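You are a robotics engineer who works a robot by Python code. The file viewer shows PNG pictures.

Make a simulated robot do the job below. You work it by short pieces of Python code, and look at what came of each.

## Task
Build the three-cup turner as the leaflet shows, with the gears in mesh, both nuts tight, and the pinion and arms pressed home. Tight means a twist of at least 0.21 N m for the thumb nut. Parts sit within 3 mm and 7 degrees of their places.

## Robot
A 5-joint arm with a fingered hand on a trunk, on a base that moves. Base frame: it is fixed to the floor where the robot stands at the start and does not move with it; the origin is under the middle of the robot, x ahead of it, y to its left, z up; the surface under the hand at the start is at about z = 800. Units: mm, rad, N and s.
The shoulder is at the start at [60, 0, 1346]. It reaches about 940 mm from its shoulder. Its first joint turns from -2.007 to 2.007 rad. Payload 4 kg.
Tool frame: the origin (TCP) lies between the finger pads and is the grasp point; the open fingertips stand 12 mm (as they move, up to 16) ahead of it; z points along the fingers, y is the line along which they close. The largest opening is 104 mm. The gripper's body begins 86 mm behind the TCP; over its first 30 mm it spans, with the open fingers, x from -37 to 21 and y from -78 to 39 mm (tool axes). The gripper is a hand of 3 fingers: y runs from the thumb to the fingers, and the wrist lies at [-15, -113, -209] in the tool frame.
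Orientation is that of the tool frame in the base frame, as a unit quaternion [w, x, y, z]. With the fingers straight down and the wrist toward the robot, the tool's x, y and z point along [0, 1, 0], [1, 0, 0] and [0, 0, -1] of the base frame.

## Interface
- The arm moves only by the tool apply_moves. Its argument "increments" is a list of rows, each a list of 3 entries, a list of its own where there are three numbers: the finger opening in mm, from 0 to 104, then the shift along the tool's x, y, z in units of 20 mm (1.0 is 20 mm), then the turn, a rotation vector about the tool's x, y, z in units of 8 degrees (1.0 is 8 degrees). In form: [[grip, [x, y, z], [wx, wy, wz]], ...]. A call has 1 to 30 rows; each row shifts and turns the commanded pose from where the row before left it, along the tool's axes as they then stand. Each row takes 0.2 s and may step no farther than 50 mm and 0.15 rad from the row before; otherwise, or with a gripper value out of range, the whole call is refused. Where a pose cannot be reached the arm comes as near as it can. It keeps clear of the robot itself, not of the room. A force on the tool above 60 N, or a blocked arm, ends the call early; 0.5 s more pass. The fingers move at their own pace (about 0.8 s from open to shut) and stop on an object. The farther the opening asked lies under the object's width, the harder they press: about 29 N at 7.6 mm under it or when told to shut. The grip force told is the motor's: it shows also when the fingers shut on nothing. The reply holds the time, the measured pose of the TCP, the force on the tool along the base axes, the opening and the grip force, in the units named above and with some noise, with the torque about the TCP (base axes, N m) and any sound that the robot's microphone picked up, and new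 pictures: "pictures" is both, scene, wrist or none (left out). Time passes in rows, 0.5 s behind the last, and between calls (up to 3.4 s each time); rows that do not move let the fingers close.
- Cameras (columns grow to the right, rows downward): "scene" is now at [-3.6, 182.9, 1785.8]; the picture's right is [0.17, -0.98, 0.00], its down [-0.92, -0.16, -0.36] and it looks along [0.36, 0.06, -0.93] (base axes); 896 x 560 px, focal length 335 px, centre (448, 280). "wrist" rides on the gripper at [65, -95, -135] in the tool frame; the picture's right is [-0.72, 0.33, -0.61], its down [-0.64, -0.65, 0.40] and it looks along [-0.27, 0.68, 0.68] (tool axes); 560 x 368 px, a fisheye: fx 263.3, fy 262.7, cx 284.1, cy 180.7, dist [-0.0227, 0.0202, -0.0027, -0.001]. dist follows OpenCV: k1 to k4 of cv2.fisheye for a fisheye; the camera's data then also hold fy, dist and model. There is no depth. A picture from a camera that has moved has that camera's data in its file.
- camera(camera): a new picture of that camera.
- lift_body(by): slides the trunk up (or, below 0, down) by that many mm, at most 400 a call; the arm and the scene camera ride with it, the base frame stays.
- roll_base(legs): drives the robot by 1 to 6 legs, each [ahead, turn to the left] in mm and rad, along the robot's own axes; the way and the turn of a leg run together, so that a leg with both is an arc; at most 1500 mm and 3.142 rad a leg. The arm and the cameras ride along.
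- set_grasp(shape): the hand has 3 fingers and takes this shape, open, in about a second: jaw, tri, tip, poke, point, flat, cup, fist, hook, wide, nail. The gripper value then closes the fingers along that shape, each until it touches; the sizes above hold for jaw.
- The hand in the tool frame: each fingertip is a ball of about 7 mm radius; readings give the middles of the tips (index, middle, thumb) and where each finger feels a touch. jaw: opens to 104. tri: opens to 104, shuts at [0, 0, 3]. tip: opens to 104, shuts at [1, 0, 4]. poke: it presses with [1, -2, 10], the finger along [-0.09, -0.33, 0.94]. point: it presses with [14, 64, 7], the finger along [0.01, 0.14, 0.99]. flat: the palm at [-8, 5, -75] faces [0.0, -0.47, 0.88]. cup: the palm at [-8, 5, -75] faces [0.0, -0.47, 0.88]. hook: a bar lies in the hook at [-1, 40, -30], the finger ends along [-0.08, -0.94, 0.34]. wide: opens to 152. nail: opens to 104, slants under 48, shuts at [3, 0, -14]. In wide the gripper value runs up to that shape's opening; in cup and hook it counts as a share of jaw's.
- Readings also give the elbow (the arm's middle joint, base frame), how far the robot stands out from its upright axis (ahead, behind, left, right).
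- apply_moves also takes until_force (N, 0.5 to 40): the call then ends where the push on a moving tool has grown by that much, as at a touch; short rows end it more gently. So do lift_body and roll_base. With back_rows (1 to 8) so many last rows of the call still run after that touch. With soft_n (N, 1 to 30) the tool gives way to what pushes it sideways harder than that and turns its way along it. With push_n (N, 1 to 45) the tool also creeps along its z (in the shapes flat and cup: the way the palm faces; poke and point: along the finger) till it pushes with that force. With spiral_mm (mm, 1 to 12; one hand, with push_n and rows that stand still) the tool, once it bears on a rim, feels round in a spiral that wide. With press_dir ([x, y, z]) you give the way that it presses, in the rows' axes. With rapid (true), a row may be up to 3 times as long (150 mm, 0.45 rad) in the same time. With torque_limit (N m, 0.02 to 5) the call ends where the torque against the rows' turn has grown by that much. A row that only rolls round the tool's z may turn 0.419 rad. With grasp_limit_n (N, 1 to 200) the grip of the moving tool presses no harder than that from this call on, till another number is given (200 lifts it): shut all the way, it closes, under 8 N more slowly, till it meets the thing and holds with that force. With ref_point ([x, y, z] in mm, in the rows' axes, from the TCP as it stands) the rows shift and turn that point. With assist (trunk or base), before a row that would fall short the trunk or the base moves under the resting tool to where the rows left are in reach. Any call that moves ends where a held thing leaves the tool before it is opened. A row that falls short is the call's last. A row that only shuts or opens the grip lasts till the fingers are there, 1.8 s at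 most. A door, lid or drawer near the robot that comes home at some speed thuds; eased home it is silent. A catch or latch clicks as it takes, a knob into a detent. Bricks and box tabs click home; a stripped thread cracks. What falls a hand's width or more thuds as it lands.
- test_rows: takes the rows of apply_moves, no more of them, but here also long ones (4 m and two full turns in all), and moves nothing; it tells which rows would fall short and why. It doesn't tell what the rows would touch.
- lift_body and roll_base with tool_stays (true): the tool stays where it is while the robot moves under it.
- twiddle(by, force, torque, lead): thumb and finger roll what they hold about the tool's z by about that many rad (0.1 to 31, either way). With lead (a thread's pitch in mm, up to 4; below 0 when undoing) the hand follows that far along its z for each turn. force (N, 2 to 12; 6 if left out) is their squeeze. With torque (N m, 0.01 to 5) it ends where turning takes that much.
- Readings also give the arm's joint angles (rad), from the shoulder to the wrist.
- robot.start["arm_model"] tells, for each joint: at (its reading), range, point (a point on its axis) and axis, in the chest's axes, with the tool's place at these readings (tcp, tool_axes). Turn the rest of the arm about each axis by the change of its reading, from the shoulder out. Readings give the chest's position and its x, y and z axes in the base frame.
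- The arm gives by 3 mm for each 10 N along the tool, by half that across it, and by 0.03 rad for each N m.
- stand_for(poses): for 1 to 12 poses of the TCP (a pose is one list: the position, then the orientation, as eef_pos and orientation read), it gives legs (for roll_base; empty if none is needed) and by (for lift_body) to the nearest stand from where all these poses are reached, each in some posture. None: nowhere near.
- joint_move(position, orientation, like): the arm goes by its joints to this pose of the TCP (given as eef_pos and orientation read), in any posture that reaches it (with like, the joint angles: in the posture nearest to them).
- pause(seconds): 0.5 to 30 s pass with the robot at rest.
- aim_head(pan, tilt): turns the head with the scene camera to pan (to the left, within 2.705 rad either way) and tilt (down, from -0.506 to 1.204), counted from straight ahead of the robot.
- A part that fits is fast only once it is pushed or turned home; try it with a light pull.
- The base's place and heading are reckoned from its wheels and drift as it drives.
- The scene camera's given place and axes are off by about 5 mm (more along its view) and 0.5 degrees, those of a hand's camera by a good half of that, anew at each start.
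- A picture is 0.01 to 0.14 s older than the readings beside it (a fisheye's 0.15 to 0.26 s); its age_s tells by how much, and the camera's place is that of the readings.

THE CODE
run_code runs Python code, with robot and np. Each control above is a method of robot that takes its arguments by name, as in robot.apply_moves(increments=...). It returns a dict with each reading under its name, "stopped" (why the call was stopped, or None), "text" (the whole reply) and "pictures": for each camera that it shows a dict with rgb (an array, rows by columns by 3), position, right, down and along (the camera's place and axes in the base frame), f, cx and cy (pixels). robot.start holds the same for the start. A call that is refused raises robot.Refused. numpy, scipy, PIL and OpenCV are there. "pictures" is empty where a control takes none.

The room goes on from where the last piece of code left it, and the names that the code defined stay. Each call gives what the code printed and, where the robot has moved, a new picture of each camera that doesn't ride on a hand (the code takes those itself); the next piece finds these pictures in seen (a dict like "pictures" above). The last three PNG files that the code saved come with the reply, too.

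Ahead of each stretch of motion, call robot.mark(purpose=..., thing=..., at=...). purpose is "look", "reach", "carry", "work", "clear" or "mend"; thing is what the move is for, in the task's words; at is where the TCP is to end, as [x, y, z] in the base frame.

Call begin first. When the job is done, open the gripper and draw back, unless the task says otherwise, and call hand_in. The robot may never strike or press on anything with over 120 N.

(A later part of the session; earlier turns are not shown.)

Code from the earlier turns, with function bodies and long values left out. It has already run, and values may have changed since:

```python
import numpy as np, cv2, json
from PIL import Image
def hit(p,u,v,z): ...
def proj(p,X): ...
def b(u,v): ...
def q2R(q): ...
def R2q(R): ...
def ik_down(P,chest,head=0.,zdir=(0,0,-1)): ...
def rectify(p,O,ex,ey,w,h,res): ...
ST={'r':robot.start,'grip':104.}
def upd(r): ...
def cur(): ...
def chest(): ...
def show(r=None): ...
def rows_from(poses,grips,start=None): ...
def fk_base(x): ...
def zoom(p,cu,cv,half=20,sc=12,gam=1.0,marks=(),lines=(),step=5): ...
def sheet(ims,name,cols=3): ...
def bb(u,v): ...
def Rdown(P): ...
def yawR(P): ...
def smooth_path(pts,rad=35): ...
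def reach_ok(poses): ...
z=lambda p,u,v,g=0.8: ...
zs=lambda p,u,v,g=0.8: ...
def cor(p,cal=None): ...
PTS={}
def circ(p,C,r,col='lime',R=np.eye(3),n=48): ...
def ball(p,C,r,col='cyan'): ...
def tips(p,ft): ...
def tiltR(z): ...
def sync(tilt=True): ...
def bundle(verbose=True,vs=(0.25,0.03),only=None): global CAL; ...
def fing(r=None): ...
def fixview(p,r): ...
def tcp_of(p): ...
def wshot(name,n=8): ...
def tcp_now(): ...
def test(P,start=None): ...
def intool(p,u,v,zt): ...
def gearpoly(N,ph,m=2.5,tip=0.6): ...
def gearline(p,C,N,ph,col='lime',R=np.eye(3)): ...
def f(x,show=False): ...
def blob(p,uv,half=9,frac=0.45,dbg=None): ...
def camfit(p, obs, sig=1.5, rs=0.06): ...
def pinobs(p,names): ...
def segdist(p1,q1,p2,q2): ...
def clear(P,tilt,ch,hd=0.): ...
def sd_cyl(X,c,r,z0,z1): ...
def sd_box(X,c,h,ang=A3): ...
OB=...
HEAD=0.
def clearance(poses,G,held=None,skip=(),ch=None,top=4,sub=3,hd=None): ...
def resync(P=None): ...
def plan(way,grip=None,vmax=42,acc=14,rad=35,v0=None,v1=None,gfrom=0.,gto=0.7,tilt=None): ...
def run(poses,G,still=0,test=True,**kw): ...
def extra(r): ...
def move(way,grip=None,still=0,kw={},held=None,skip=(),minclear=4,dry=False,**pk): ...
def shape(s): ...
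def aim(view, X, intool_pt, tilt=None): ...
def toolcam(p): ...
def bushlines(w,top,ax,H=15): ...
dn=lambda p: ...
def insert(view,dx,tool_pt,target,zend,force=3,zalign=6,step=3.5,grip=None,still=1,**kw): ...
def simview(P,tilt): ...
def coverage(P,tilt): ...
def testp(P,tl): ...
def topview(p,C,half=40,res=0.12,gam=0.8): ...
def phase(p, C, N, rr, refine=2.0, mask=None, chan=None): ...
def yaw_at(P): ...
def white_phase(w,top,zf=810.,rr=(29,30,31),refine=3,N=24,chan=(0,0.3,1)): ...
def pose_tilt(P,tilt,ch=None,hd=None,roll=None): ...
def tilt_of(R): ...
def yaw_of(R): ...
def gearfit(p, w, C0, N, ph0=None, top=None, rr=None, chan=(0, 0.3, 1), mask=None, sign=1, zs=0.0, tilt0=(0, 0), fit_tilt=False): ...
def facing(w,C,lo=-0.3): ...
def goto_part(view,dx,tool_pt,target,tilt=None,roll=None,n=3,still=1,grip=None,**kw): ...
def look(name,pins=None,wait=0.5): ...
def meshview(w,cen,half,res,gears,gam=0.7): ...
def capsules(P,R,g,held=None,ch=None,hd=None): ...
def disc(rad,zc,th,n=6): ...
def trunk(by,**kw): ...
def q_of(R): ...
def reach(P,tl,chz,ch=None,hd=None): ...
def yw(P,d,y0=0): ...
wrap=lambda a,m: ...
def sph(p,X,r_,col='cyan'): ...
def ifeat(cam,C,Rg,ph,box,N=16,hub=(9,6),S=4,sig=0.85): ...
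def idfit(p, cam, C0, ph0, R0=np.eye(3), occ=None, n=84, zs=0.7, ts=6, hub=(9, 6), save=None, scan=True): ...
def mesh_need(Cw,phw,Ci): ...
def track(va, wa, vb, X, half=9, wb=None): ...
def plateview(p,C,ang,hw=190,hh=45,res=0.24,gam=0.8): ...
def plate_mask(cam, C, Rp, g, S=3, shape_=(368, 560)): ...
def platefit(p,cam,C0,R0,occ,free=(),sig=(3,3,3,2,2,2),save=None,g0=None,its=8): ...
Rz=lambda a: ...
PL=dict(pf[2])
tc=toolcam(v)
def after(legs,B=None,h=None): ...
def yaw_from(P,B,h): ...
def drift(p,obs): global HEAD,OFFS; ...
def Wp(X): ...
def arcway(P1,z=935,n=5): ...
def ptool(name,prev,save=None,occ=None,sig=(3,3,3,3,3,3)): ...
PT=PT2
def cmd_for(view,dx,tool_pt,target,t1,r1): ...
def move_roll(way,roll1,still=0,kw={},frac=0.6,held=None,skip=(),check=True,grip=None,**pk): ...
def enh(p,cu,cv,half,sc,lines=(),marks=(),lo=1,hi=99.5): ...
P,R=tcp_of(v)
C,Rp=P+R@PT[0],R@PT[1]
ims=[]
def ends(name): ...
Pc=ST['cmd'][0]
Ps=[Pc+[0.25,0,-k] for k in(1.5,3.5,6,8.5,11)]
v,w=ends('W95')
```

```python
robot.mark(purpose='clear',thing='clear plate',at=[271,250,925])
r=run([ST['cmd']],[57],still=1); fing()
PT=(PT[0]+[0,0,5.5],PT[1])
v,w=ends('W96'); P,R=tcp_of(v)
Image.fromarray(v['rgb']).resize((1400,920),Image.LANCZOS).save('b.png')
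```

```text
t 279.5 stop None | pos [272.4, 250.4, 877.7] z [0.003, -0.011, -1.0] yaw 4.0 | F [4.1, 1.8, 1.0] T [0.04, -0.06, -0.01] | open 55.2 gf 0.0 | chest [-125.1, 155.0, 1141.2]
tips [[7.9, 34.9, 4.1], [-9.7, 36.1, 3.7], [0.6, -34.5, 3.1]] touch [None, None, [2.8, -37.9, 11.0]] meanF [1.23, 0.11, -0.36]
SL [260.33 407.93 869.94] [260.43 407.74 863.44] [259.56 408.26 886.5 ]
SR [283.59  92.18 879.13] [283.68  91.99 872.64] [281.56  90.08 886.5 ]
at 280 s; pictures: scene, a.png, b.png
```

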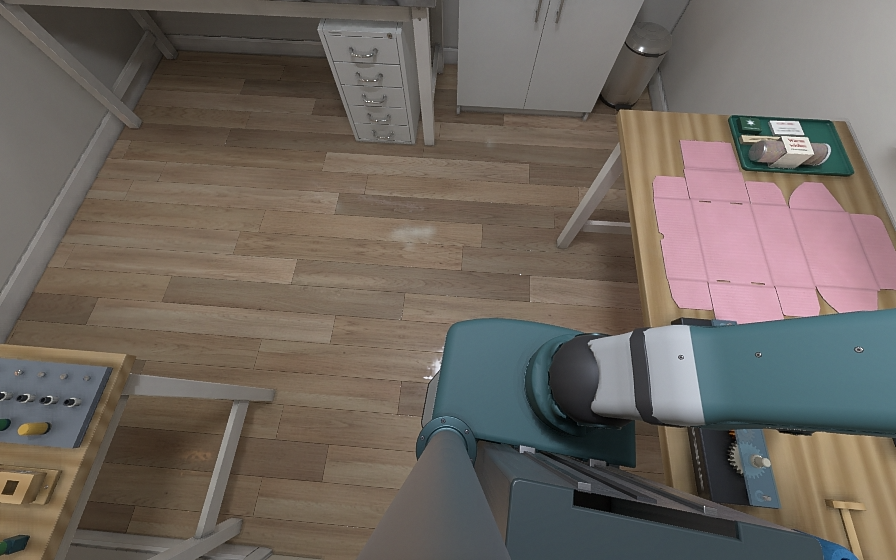

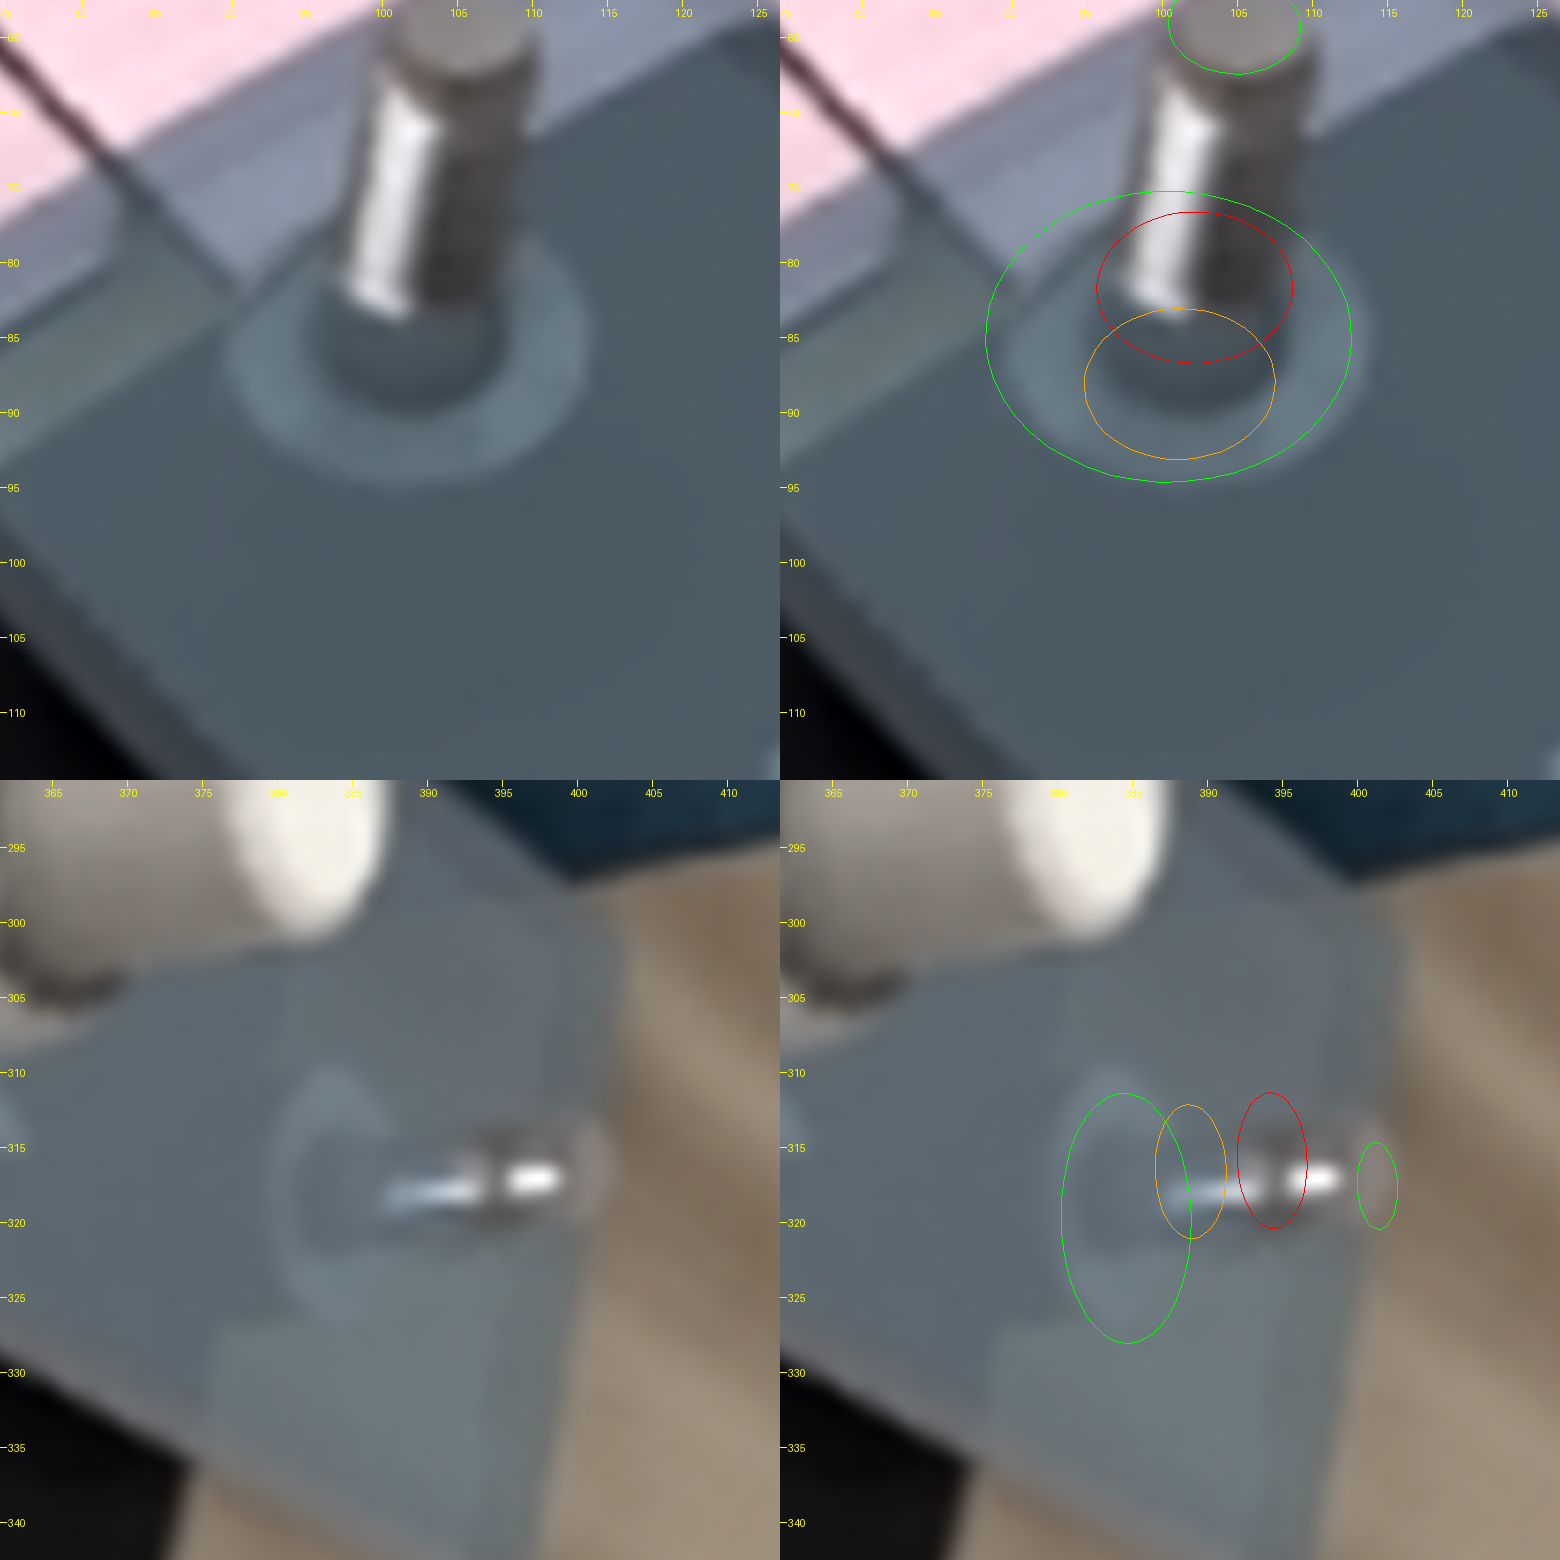

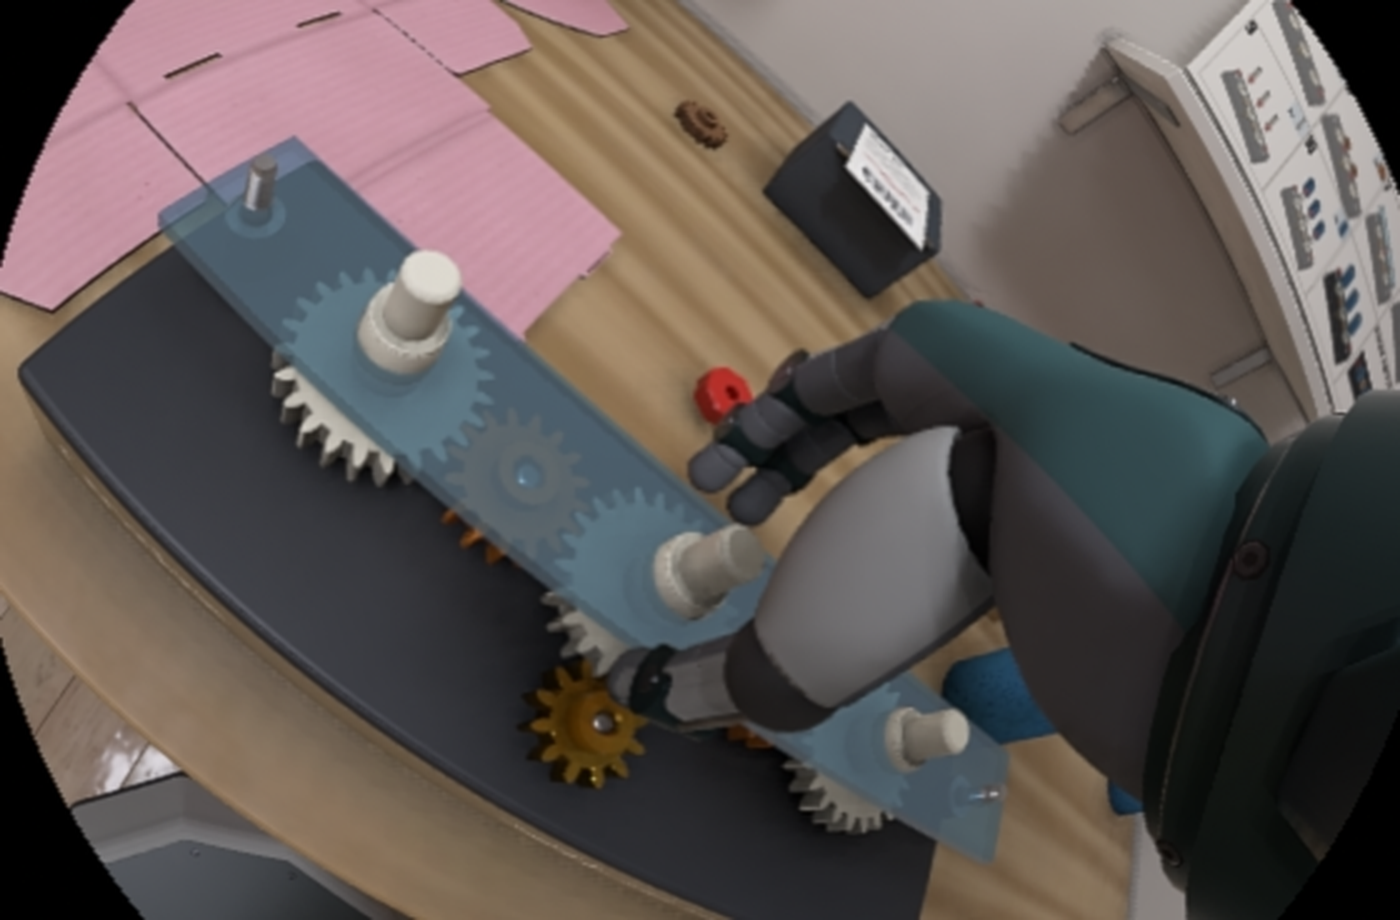

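```python
OB['plate']=('b',(274,244.7,871),(24.5,172,4))
Pc=ST['cmd'][0]
r=move_roll([(Pc[0],Pc[1],920),(300,252,930)],0,check=False,vmax=26,acc=9,rad=15,frac=1)
shape('tip'); fing()
v=wshot('W97',16); w=cor(v)
Image.fromarray(v['rgb']).resize((1400,920),Image.LANCZOS).save('b.png')
ims=[]
for k in('SL','SR'):
    St=Wp(PTS[k]); u=proj(w,St-[0,0,13])
    ims+= [enh(v,*u,26,15),enh(v,*u,26,15,lines=[circ(w,St,3,'lime'),circ(w,[*St[:2],867],9,'lime'),circ(w,[*St[:2],873.5],4.75,'red')])]
sheet(ims,'a.png',2)
```

```text
t 281.2 stop None | pos [300.6, 251.3, 931.2] z [-0.001, -0.001, -1.0] yaw 2.9 | F [0.0, 0.9, -0.4] T [0.01, 0.01, -0.03] | open 57.3 gf 0.1 | chest [-125.5, 154.9, 1141.2]
tips [[0.0, 55.9, 3.8], [-8.2, -3.9, -43.2], [-0.2, -58.7, 1.7]] touch None meanF None
at 282 s; pictures: scene, b.png, a.png
```

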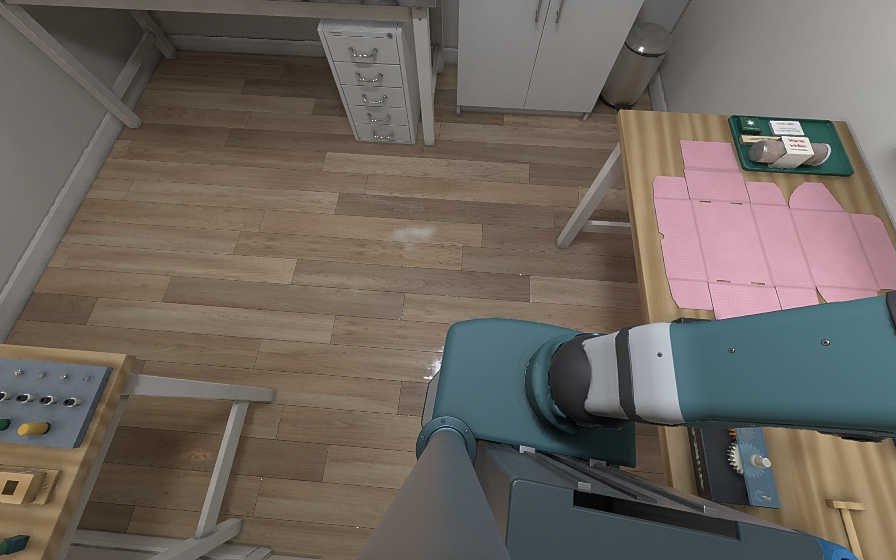

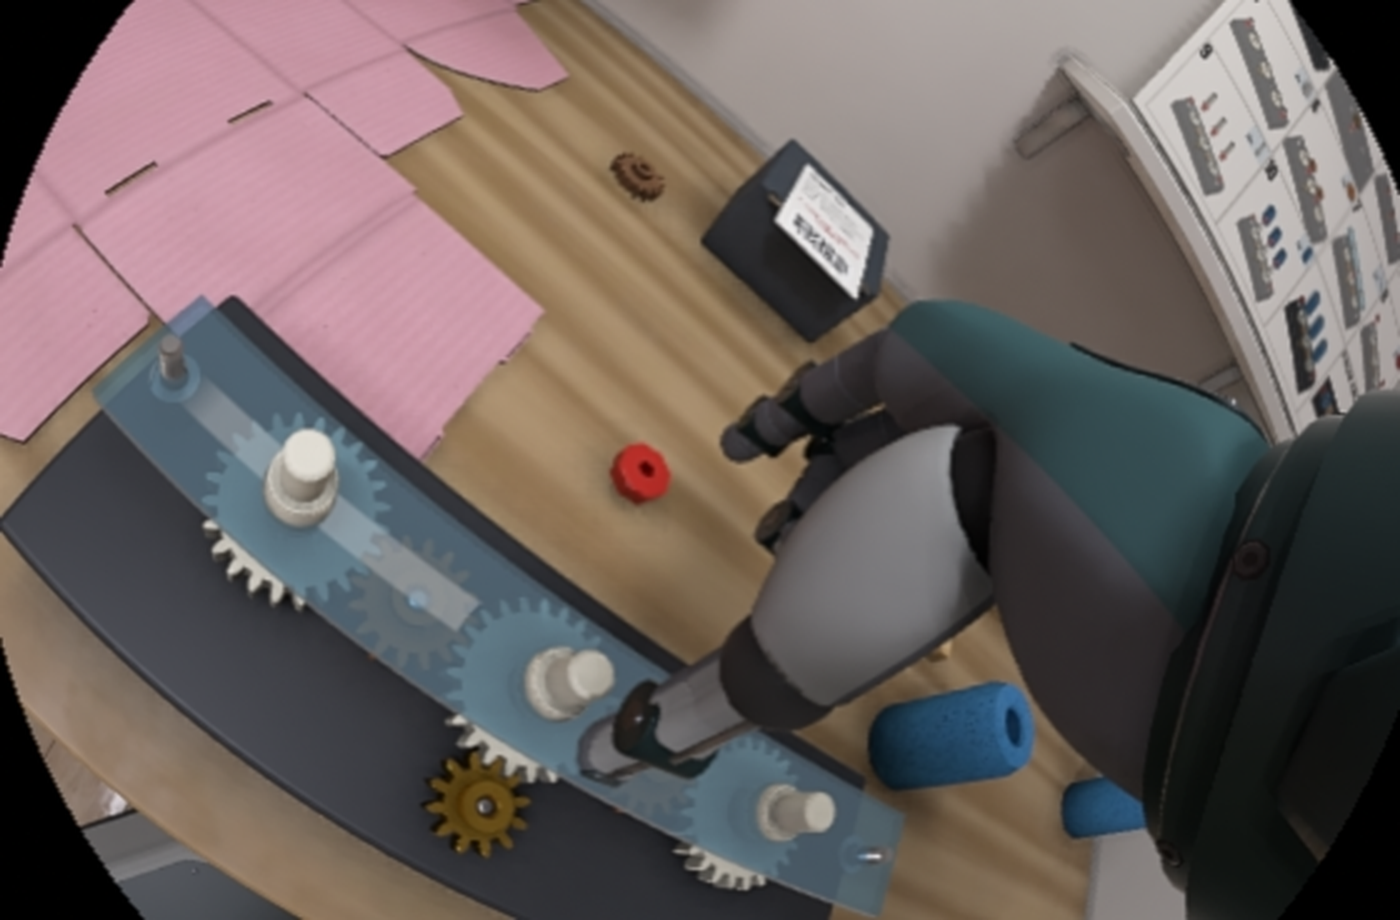

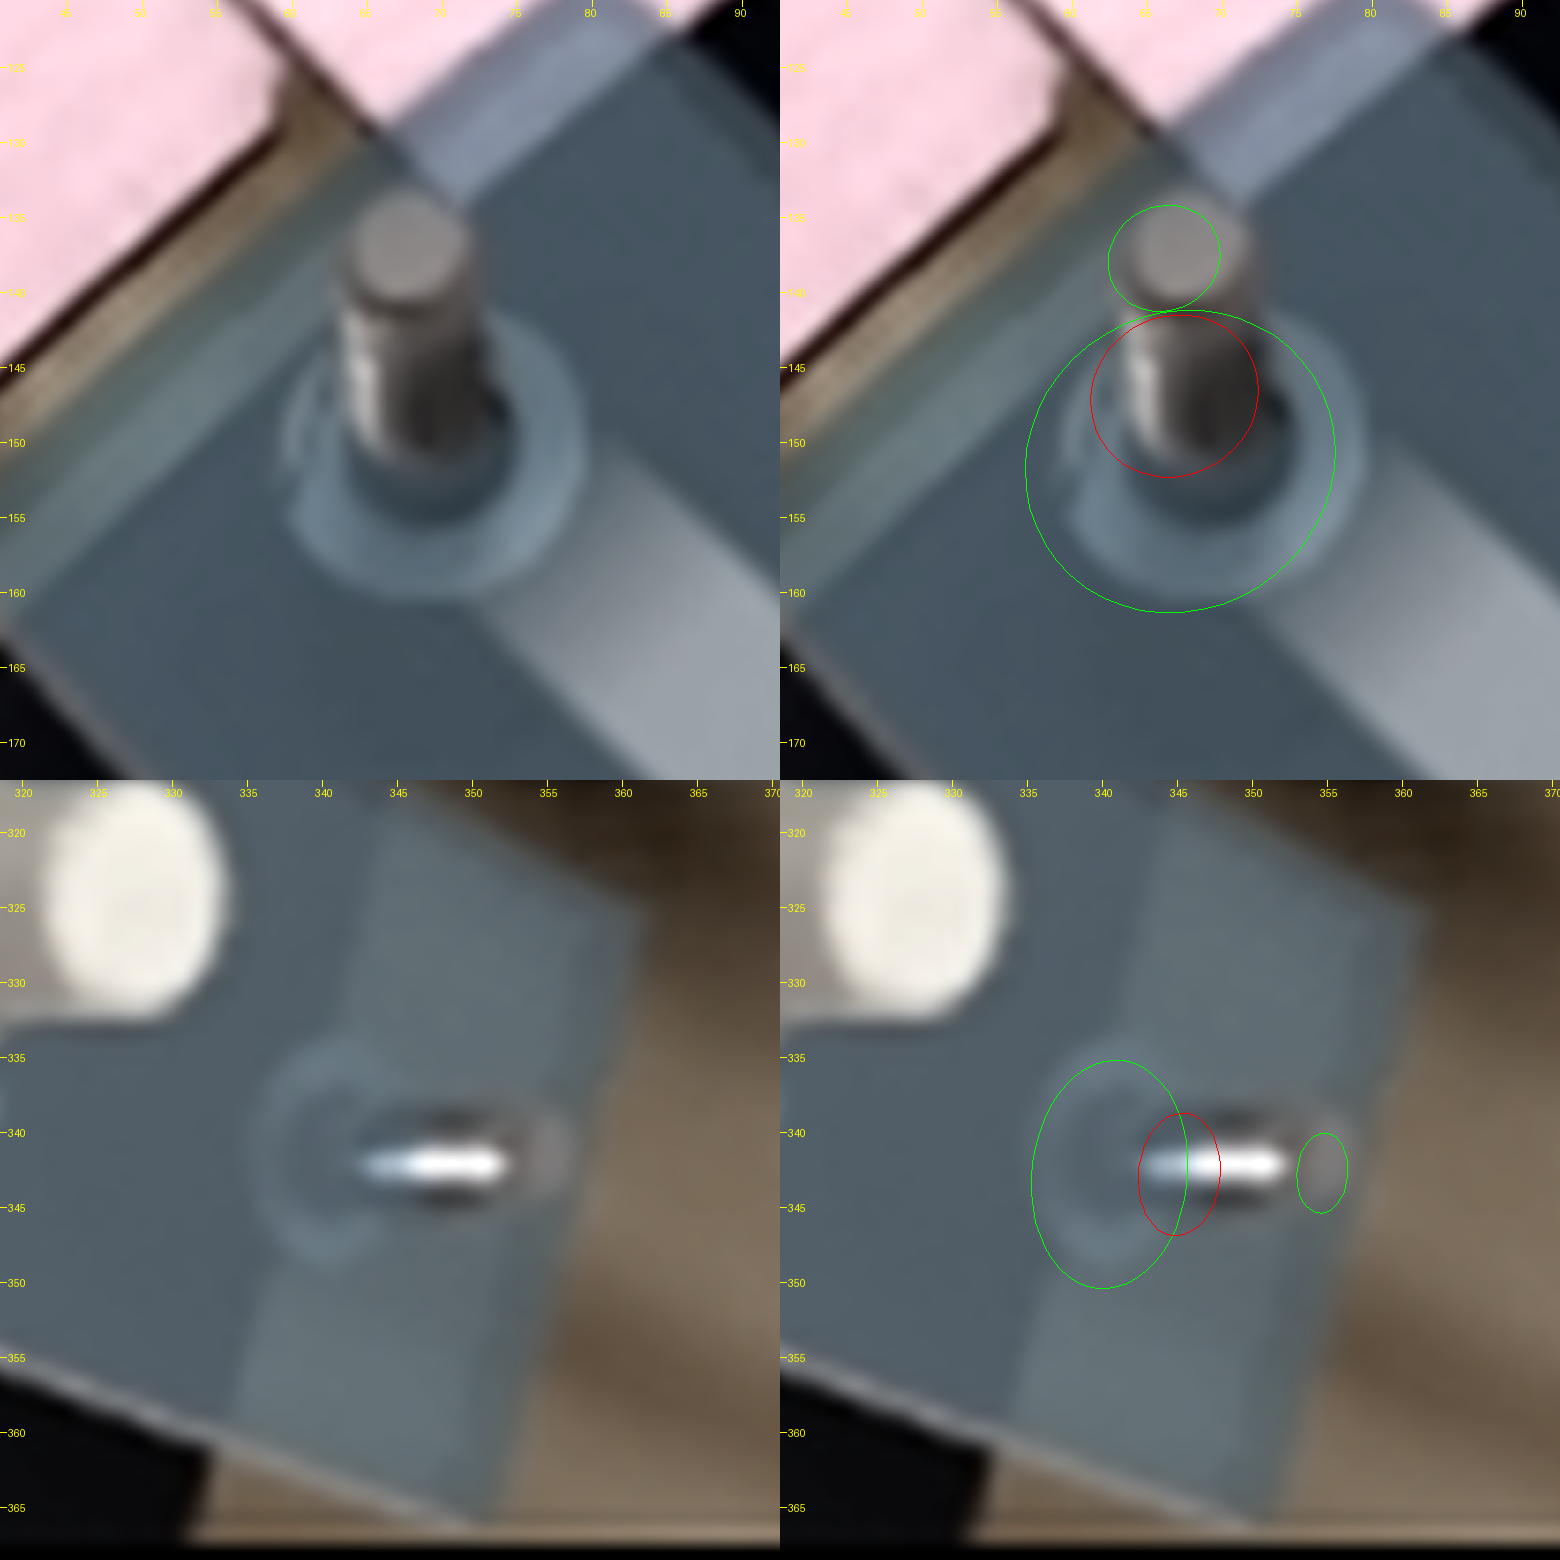

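```python
obs=[(Wp(PTS['SL']),np.array([67.7,136.7])),(Wp(PTS['SR']),np.array([354.9,341.6])),(Wp([265.7,403.9,867]),np.array([69.3,150.6])),(Wp([282.4,85.4,867]),np.array([340.4,341.3]))]
w2,dx=camfit(v,obs,sig=2,rs=0.15)
Cc=(Wp(PTS['SL'])+Wp(PTS['SR']))/2; ang=3.0+np.degrees(HEAD); ims=[]
for s in(1,-1):
    L_=[]
    for zt,col in((873.5,'red'),(867,'orange')):
        pts_=[np.r_[Cc[:2],zt]+Rz(ang)@[a_,s*b_,0] for a_,b_ in((24.25,140),(24.25,156),(24.25,171.8),(12,171.8),(0,171.8),(-12,171.8),(-24.25,171.8),(-24.25,156),(-24.25,140))]
        L_.append(([tuple(q) for q in proj(w2,pts_)],col))
    ims.append(enh(v,*proj(w2,np.r_[Cc[:2],873]+Rz(ang)@[0,s*160,0]),38,11,lines=L_))
sheet(ims,'a.png',2)
```

```text
cam shift [-1.56  0.14  0.68 -0.    0.05  0.02] res px [ 0.3  0.3 -0.2 -0.2 -0.4 -0.3  0.3  0.2]
at 282 s; pictures: a.png
```

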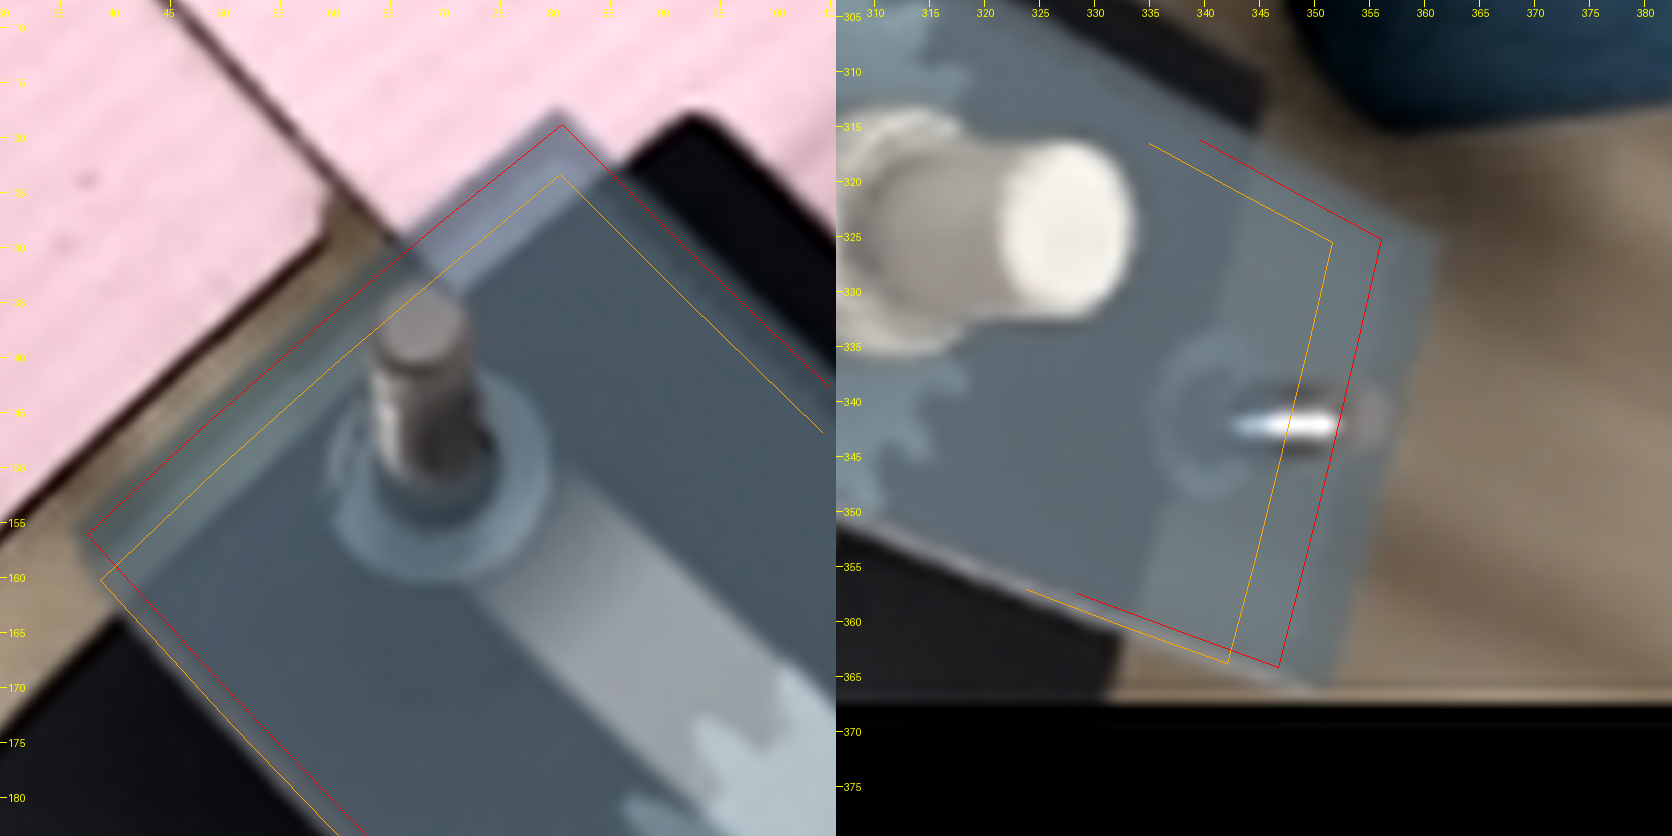

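```python
robot.mark(purpose='work',thing='clear plate, right end down onto its spacer',at=[280,116,885])
T=Wp([281.0,111,896])-dx[:3]*[1,1,0]; print(T)
r=move([(290,190,930),(T[0],T[1],918),T],grip=2,gto=0.65,still=1,skip=('plate','SR'),rad=20,vmax=28,acc=9); fing()
Pc=ST['cmd'][0]
Ps=[Pc+[0,0,-k] for k in(2,4,6,8,10,12)]
r=run([(P_,pose_tilt(P_,0)) for P_ in Ps],[2]*6,until_force=2); fing()
v=wshot('W98',12); w=cor(v)
Image.fromarray(v['rgb']).resize((1400,920),Image.LANCZOS).save('b.png')
```

```text
[281.3  115.51 896.  ]
clear: [('g3', (9, 'thumb', [283.0, 129.0, 918.0])), ('spR', (17, 'mid', [281.0, 116.0, 896.0])), ('g2', (19, 'thumb', [298.0, 242.0, 930.0])), ('g3d', (24, 'idx', [281.0, 116.0, 896.0]))]
t 284.6 stop None | pos [281.4, 114.4, 896.7] z [0.004, -0.005, -1.0] yaw -15.8 | F [-0.4, 0.6, 0.5] T [-0.02, 0.01, -0.02] | open 0.3 gf 0.2 | chest [-125.5, 154.9, 1141.2]
tips [[2.4, 4.0, 4.3], [-8.4, -3.7, -47.5], [-0.4, -10.7, 2.8]] touch None meanF None
t 286.3 stop None | pos [280.7, 115.0, 883.6] z [0.005, -0.004, -1.0] yaw -15.8 | F [0.7, -0.7, 1.1] T [0.01, -0.02, 0.03] | open 0.0 gf 6.1 | chest [-125.5, 154.9, 1141.2]
tips [[1.8, 3.4, 4.3], [-9.6, -2.7, -57.8], [-0.3, -7.4, 3.1]] touch None meanF None
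at 286 s; pictures: scene, b.png
```

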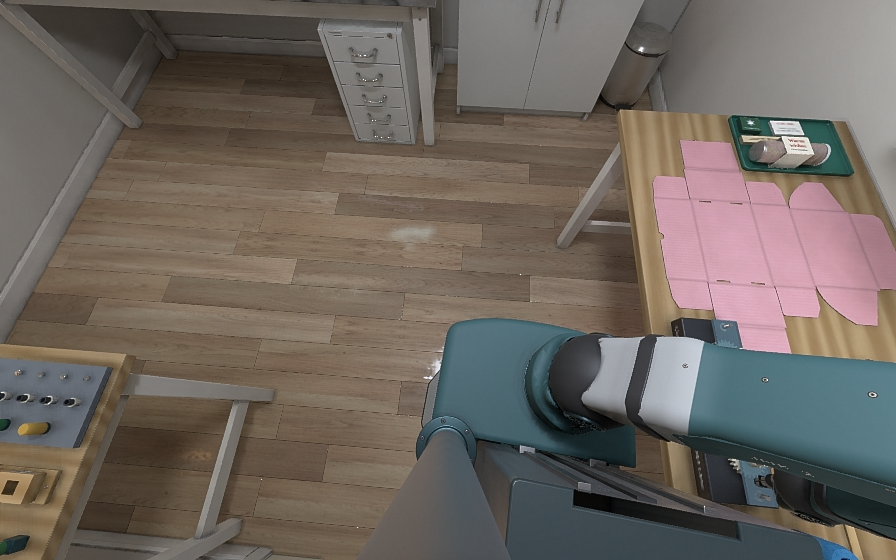

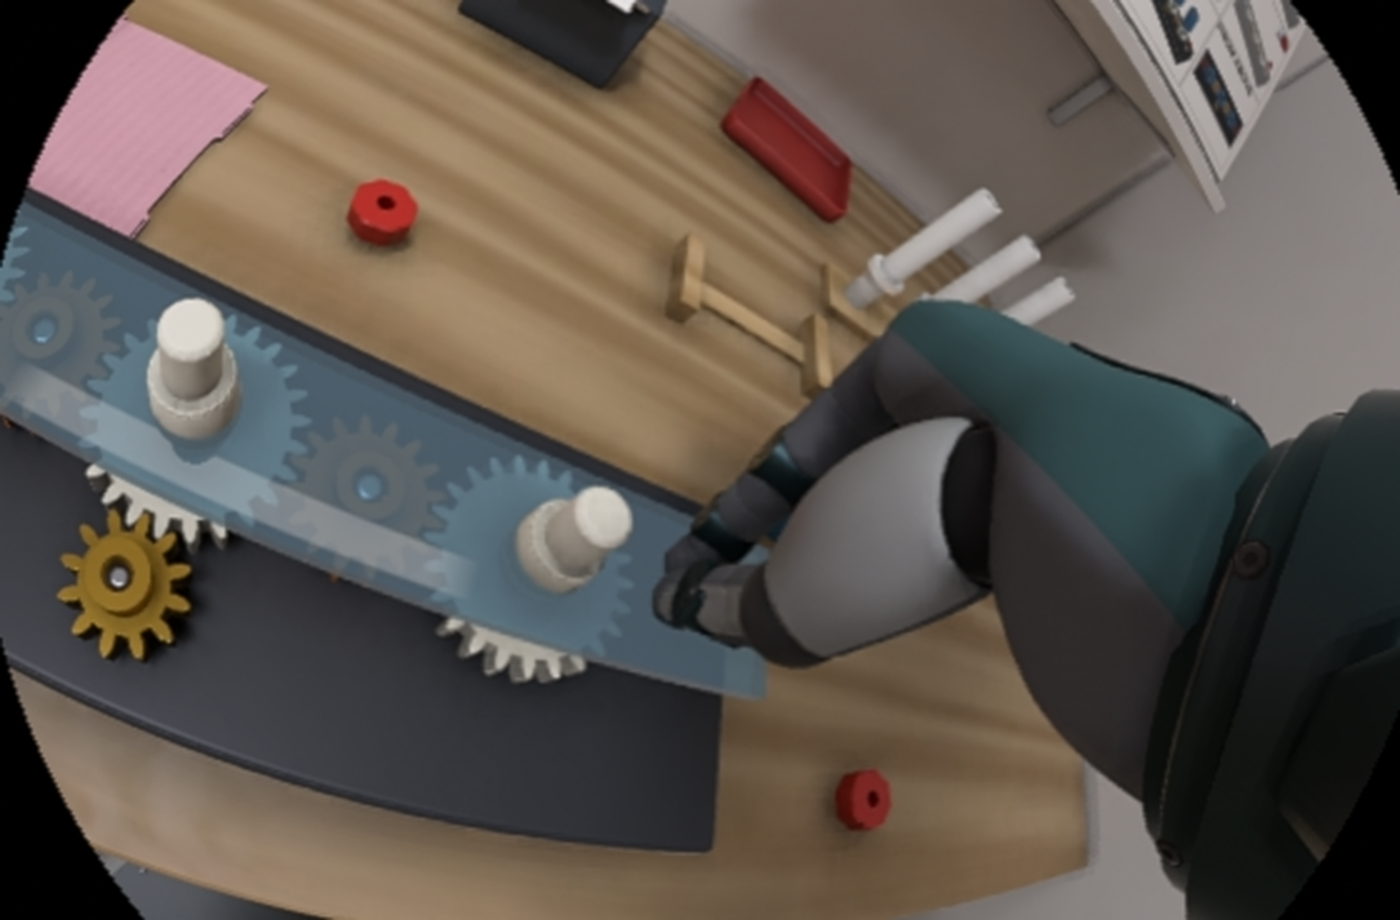

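```python
print(ST['r']['text'].split('\n')[3:6])
obs=[(Wp(PTS[k]),blob(v,proj(w,Wp(PTS[k])),half=8)[0]) for k in('I1','I2','M')]; print([o[1] for o in obs])
w2,dx=camfit(v,obs,sig=2,rs=0.1)
Cc=Wp((PTS['I1']+PTS['I2'])/2); ang=3.0+np.degrees(HEAD); L_=[]
for zt,col in((873.5,'red'),(867,'orange')):
    s_=np.linspace(-171.8,100,30); pts_=[np.r_[Cc[:2],zt]+Rz(ang)@[24.25,b_,0] for b_ in s_[::-1]]+[np.r_[Cc[:2],zt]+Rz(ang)@[-24.25,b_,0] for b_ in s_]
    L_.append(([tuple(q) for q in proj(w2,pts_)],col))
L_+=[circ(w2,Wp([*PTS[k][:2],zz]),rr,c) for k in('P2','P3') for zz,rr,c in((879.3,10,'lime'),(873.5,12,'red'))]
sheet([enh(v,75,160,60,7,lines=L_),enh(v,255,235,60,7,lines=L_)],'a.png',2)
```

```text
['contact_force: [0.7, -0.7, 1.1]', 'ft_torque: [0.01, -0.02, 0.03]', 'opening: 0.0']
[array([ 17.11, 132.53]), array([146.87, 194.85]), array([ 46.96, 230.78])]
cam shift [ 0.39 -2.14  2.    0.07 -0.01  0.06] res px [-0.7 -0.1 -0.1  0.4  0.7 -0.3]
at 286 s; pictures: a.png
```

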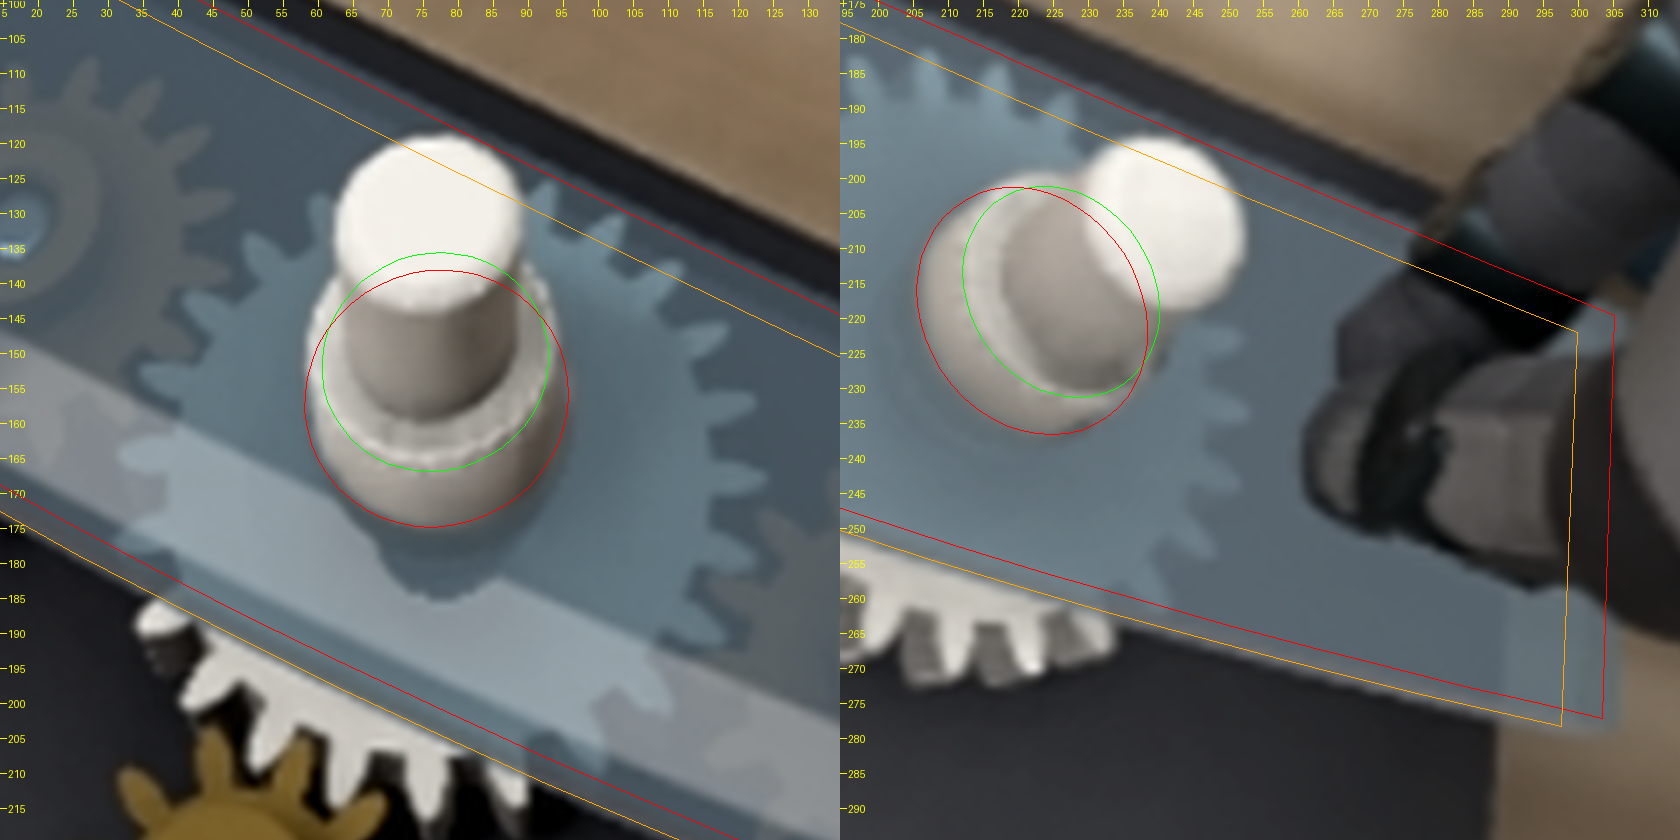

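```python
robot.mark(purpose='reach',thing='first red thumb nut',at=[412,250,813])
OB['plate']=('b',(274,244.7,871),(24.5,173,4))
N1=Wp([417,243,814]); print(N1)
Pc=ST['cmd'][0]
r=move([(Pc[0],Pc[1],920),(370,190,915),(N1[0]-2,N1[1]-6,875),(N1[0]-2,N1[1],845)],grip=42,gfrom=0.2,gto=0.8,still=4,skip=('plate',),rad=25,vmax=40); fing()
v=wshot('W99',12); w=cor(v); tc=toolcam(v)
Image.fromarray(v['rgb']).resize((1400,920),Image.LANCZOS).save('b.png')
zoom(v,270,232,56,10,0.7,step=10,lines=[circ(w,N1,15),circ(w,[*N1[:2],800],15,'orange'),circ(w,N1,4),sph(tc,[0,27.5,3.7],7.3),sph(tc,[0,-28,3],7.3)]).save('a.png')
```

```text
[413.52 249.9  814.  ]
clear: [('SR', (3, 'mid', [281.0, 116.0, 887.0])), ('g3', (8, 'thumb', [295.0, 127.0, 916.0])), ('spR', (9, 'mid', [281.0, 116.0, 887.0])), ('g3d', (16, 'thumb', [281.0, 116.0, 887.0]))]
Traceback (most recent call last):
  File "code162", line 5, in <module>
    r=move([(Pc[0],Pc[1],920),(370,190,915),(N1[0]-2,N1[1]-6,875),(N1[0]-2,N1[1],845)],grip=42,gfrom=0.2,gto=0.8,still=4,skip=('plate',),rad=25,vmax=40); fing()
  File "code39", line 80, in move
    if c<minclear: raise Exception('too close')
                   ^^^^^^^^^^^^^^^^^^^^^^^^^^^^
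Exception: too close
at 286 s; pictures: none, as the robot has not moved
```

```python
r=move([(Pc[0],Pc[1],928),(370,185,918),(N1[0]-2,N1[1]-6,875),(N1[0]-2,N1[1],845)],grip=42,gfrom=0.2,gto=0.8,still=4,skip=('plate','SR'),rad=22,vmax=40); fing()
v=wshot('W99',12); w=cor(v); tc=toolcam(v)
Image.fromarray(v['rgb']).resize((1400,920),Image.LANCZOS).save('b.png')
zoom(v,270,232,56,10,0.7,step=10,lines=[circ(w,N1,15),circ(w,[*N1[:2],800],15,'orange'),circ(w,N1,4),sph(tc,[0,27.5,3.7],7.3),sph(tc,[0,-28,3],7.3)]).save('a.png')
```

```text
clear: [('spR', (9, 'mid', [281.0, 116.0, 887.0])), ('g3', (13, 'thumb', [289.0, 122.0, 918.0])), ('g3d', (15, 'idx', [281.0, 116.0, 887.0])), ('nut1', (23, 'thumb', [412.0, 250.0, 845.0]))]
t 289.3 stop None | pos [411.3, 248.4, 846.6] z [0.0, 0.0, -1.0] yaw 1.9 | F [0.3, 0.0, 0.6] T [-0.02, 0.02, -0.01] | open 42.1 gf 0.0 | chest [-125.4, 154.9, 1141.2]
tips [[0.7, 28.0, 4.0], [-9.5, -3.4, -46.2], [0.3, -29.3, 3.0]] touch None meanF [0.23, -0.03, -0.06]
at 289 s; pictures: scene, b.png, a.png
```

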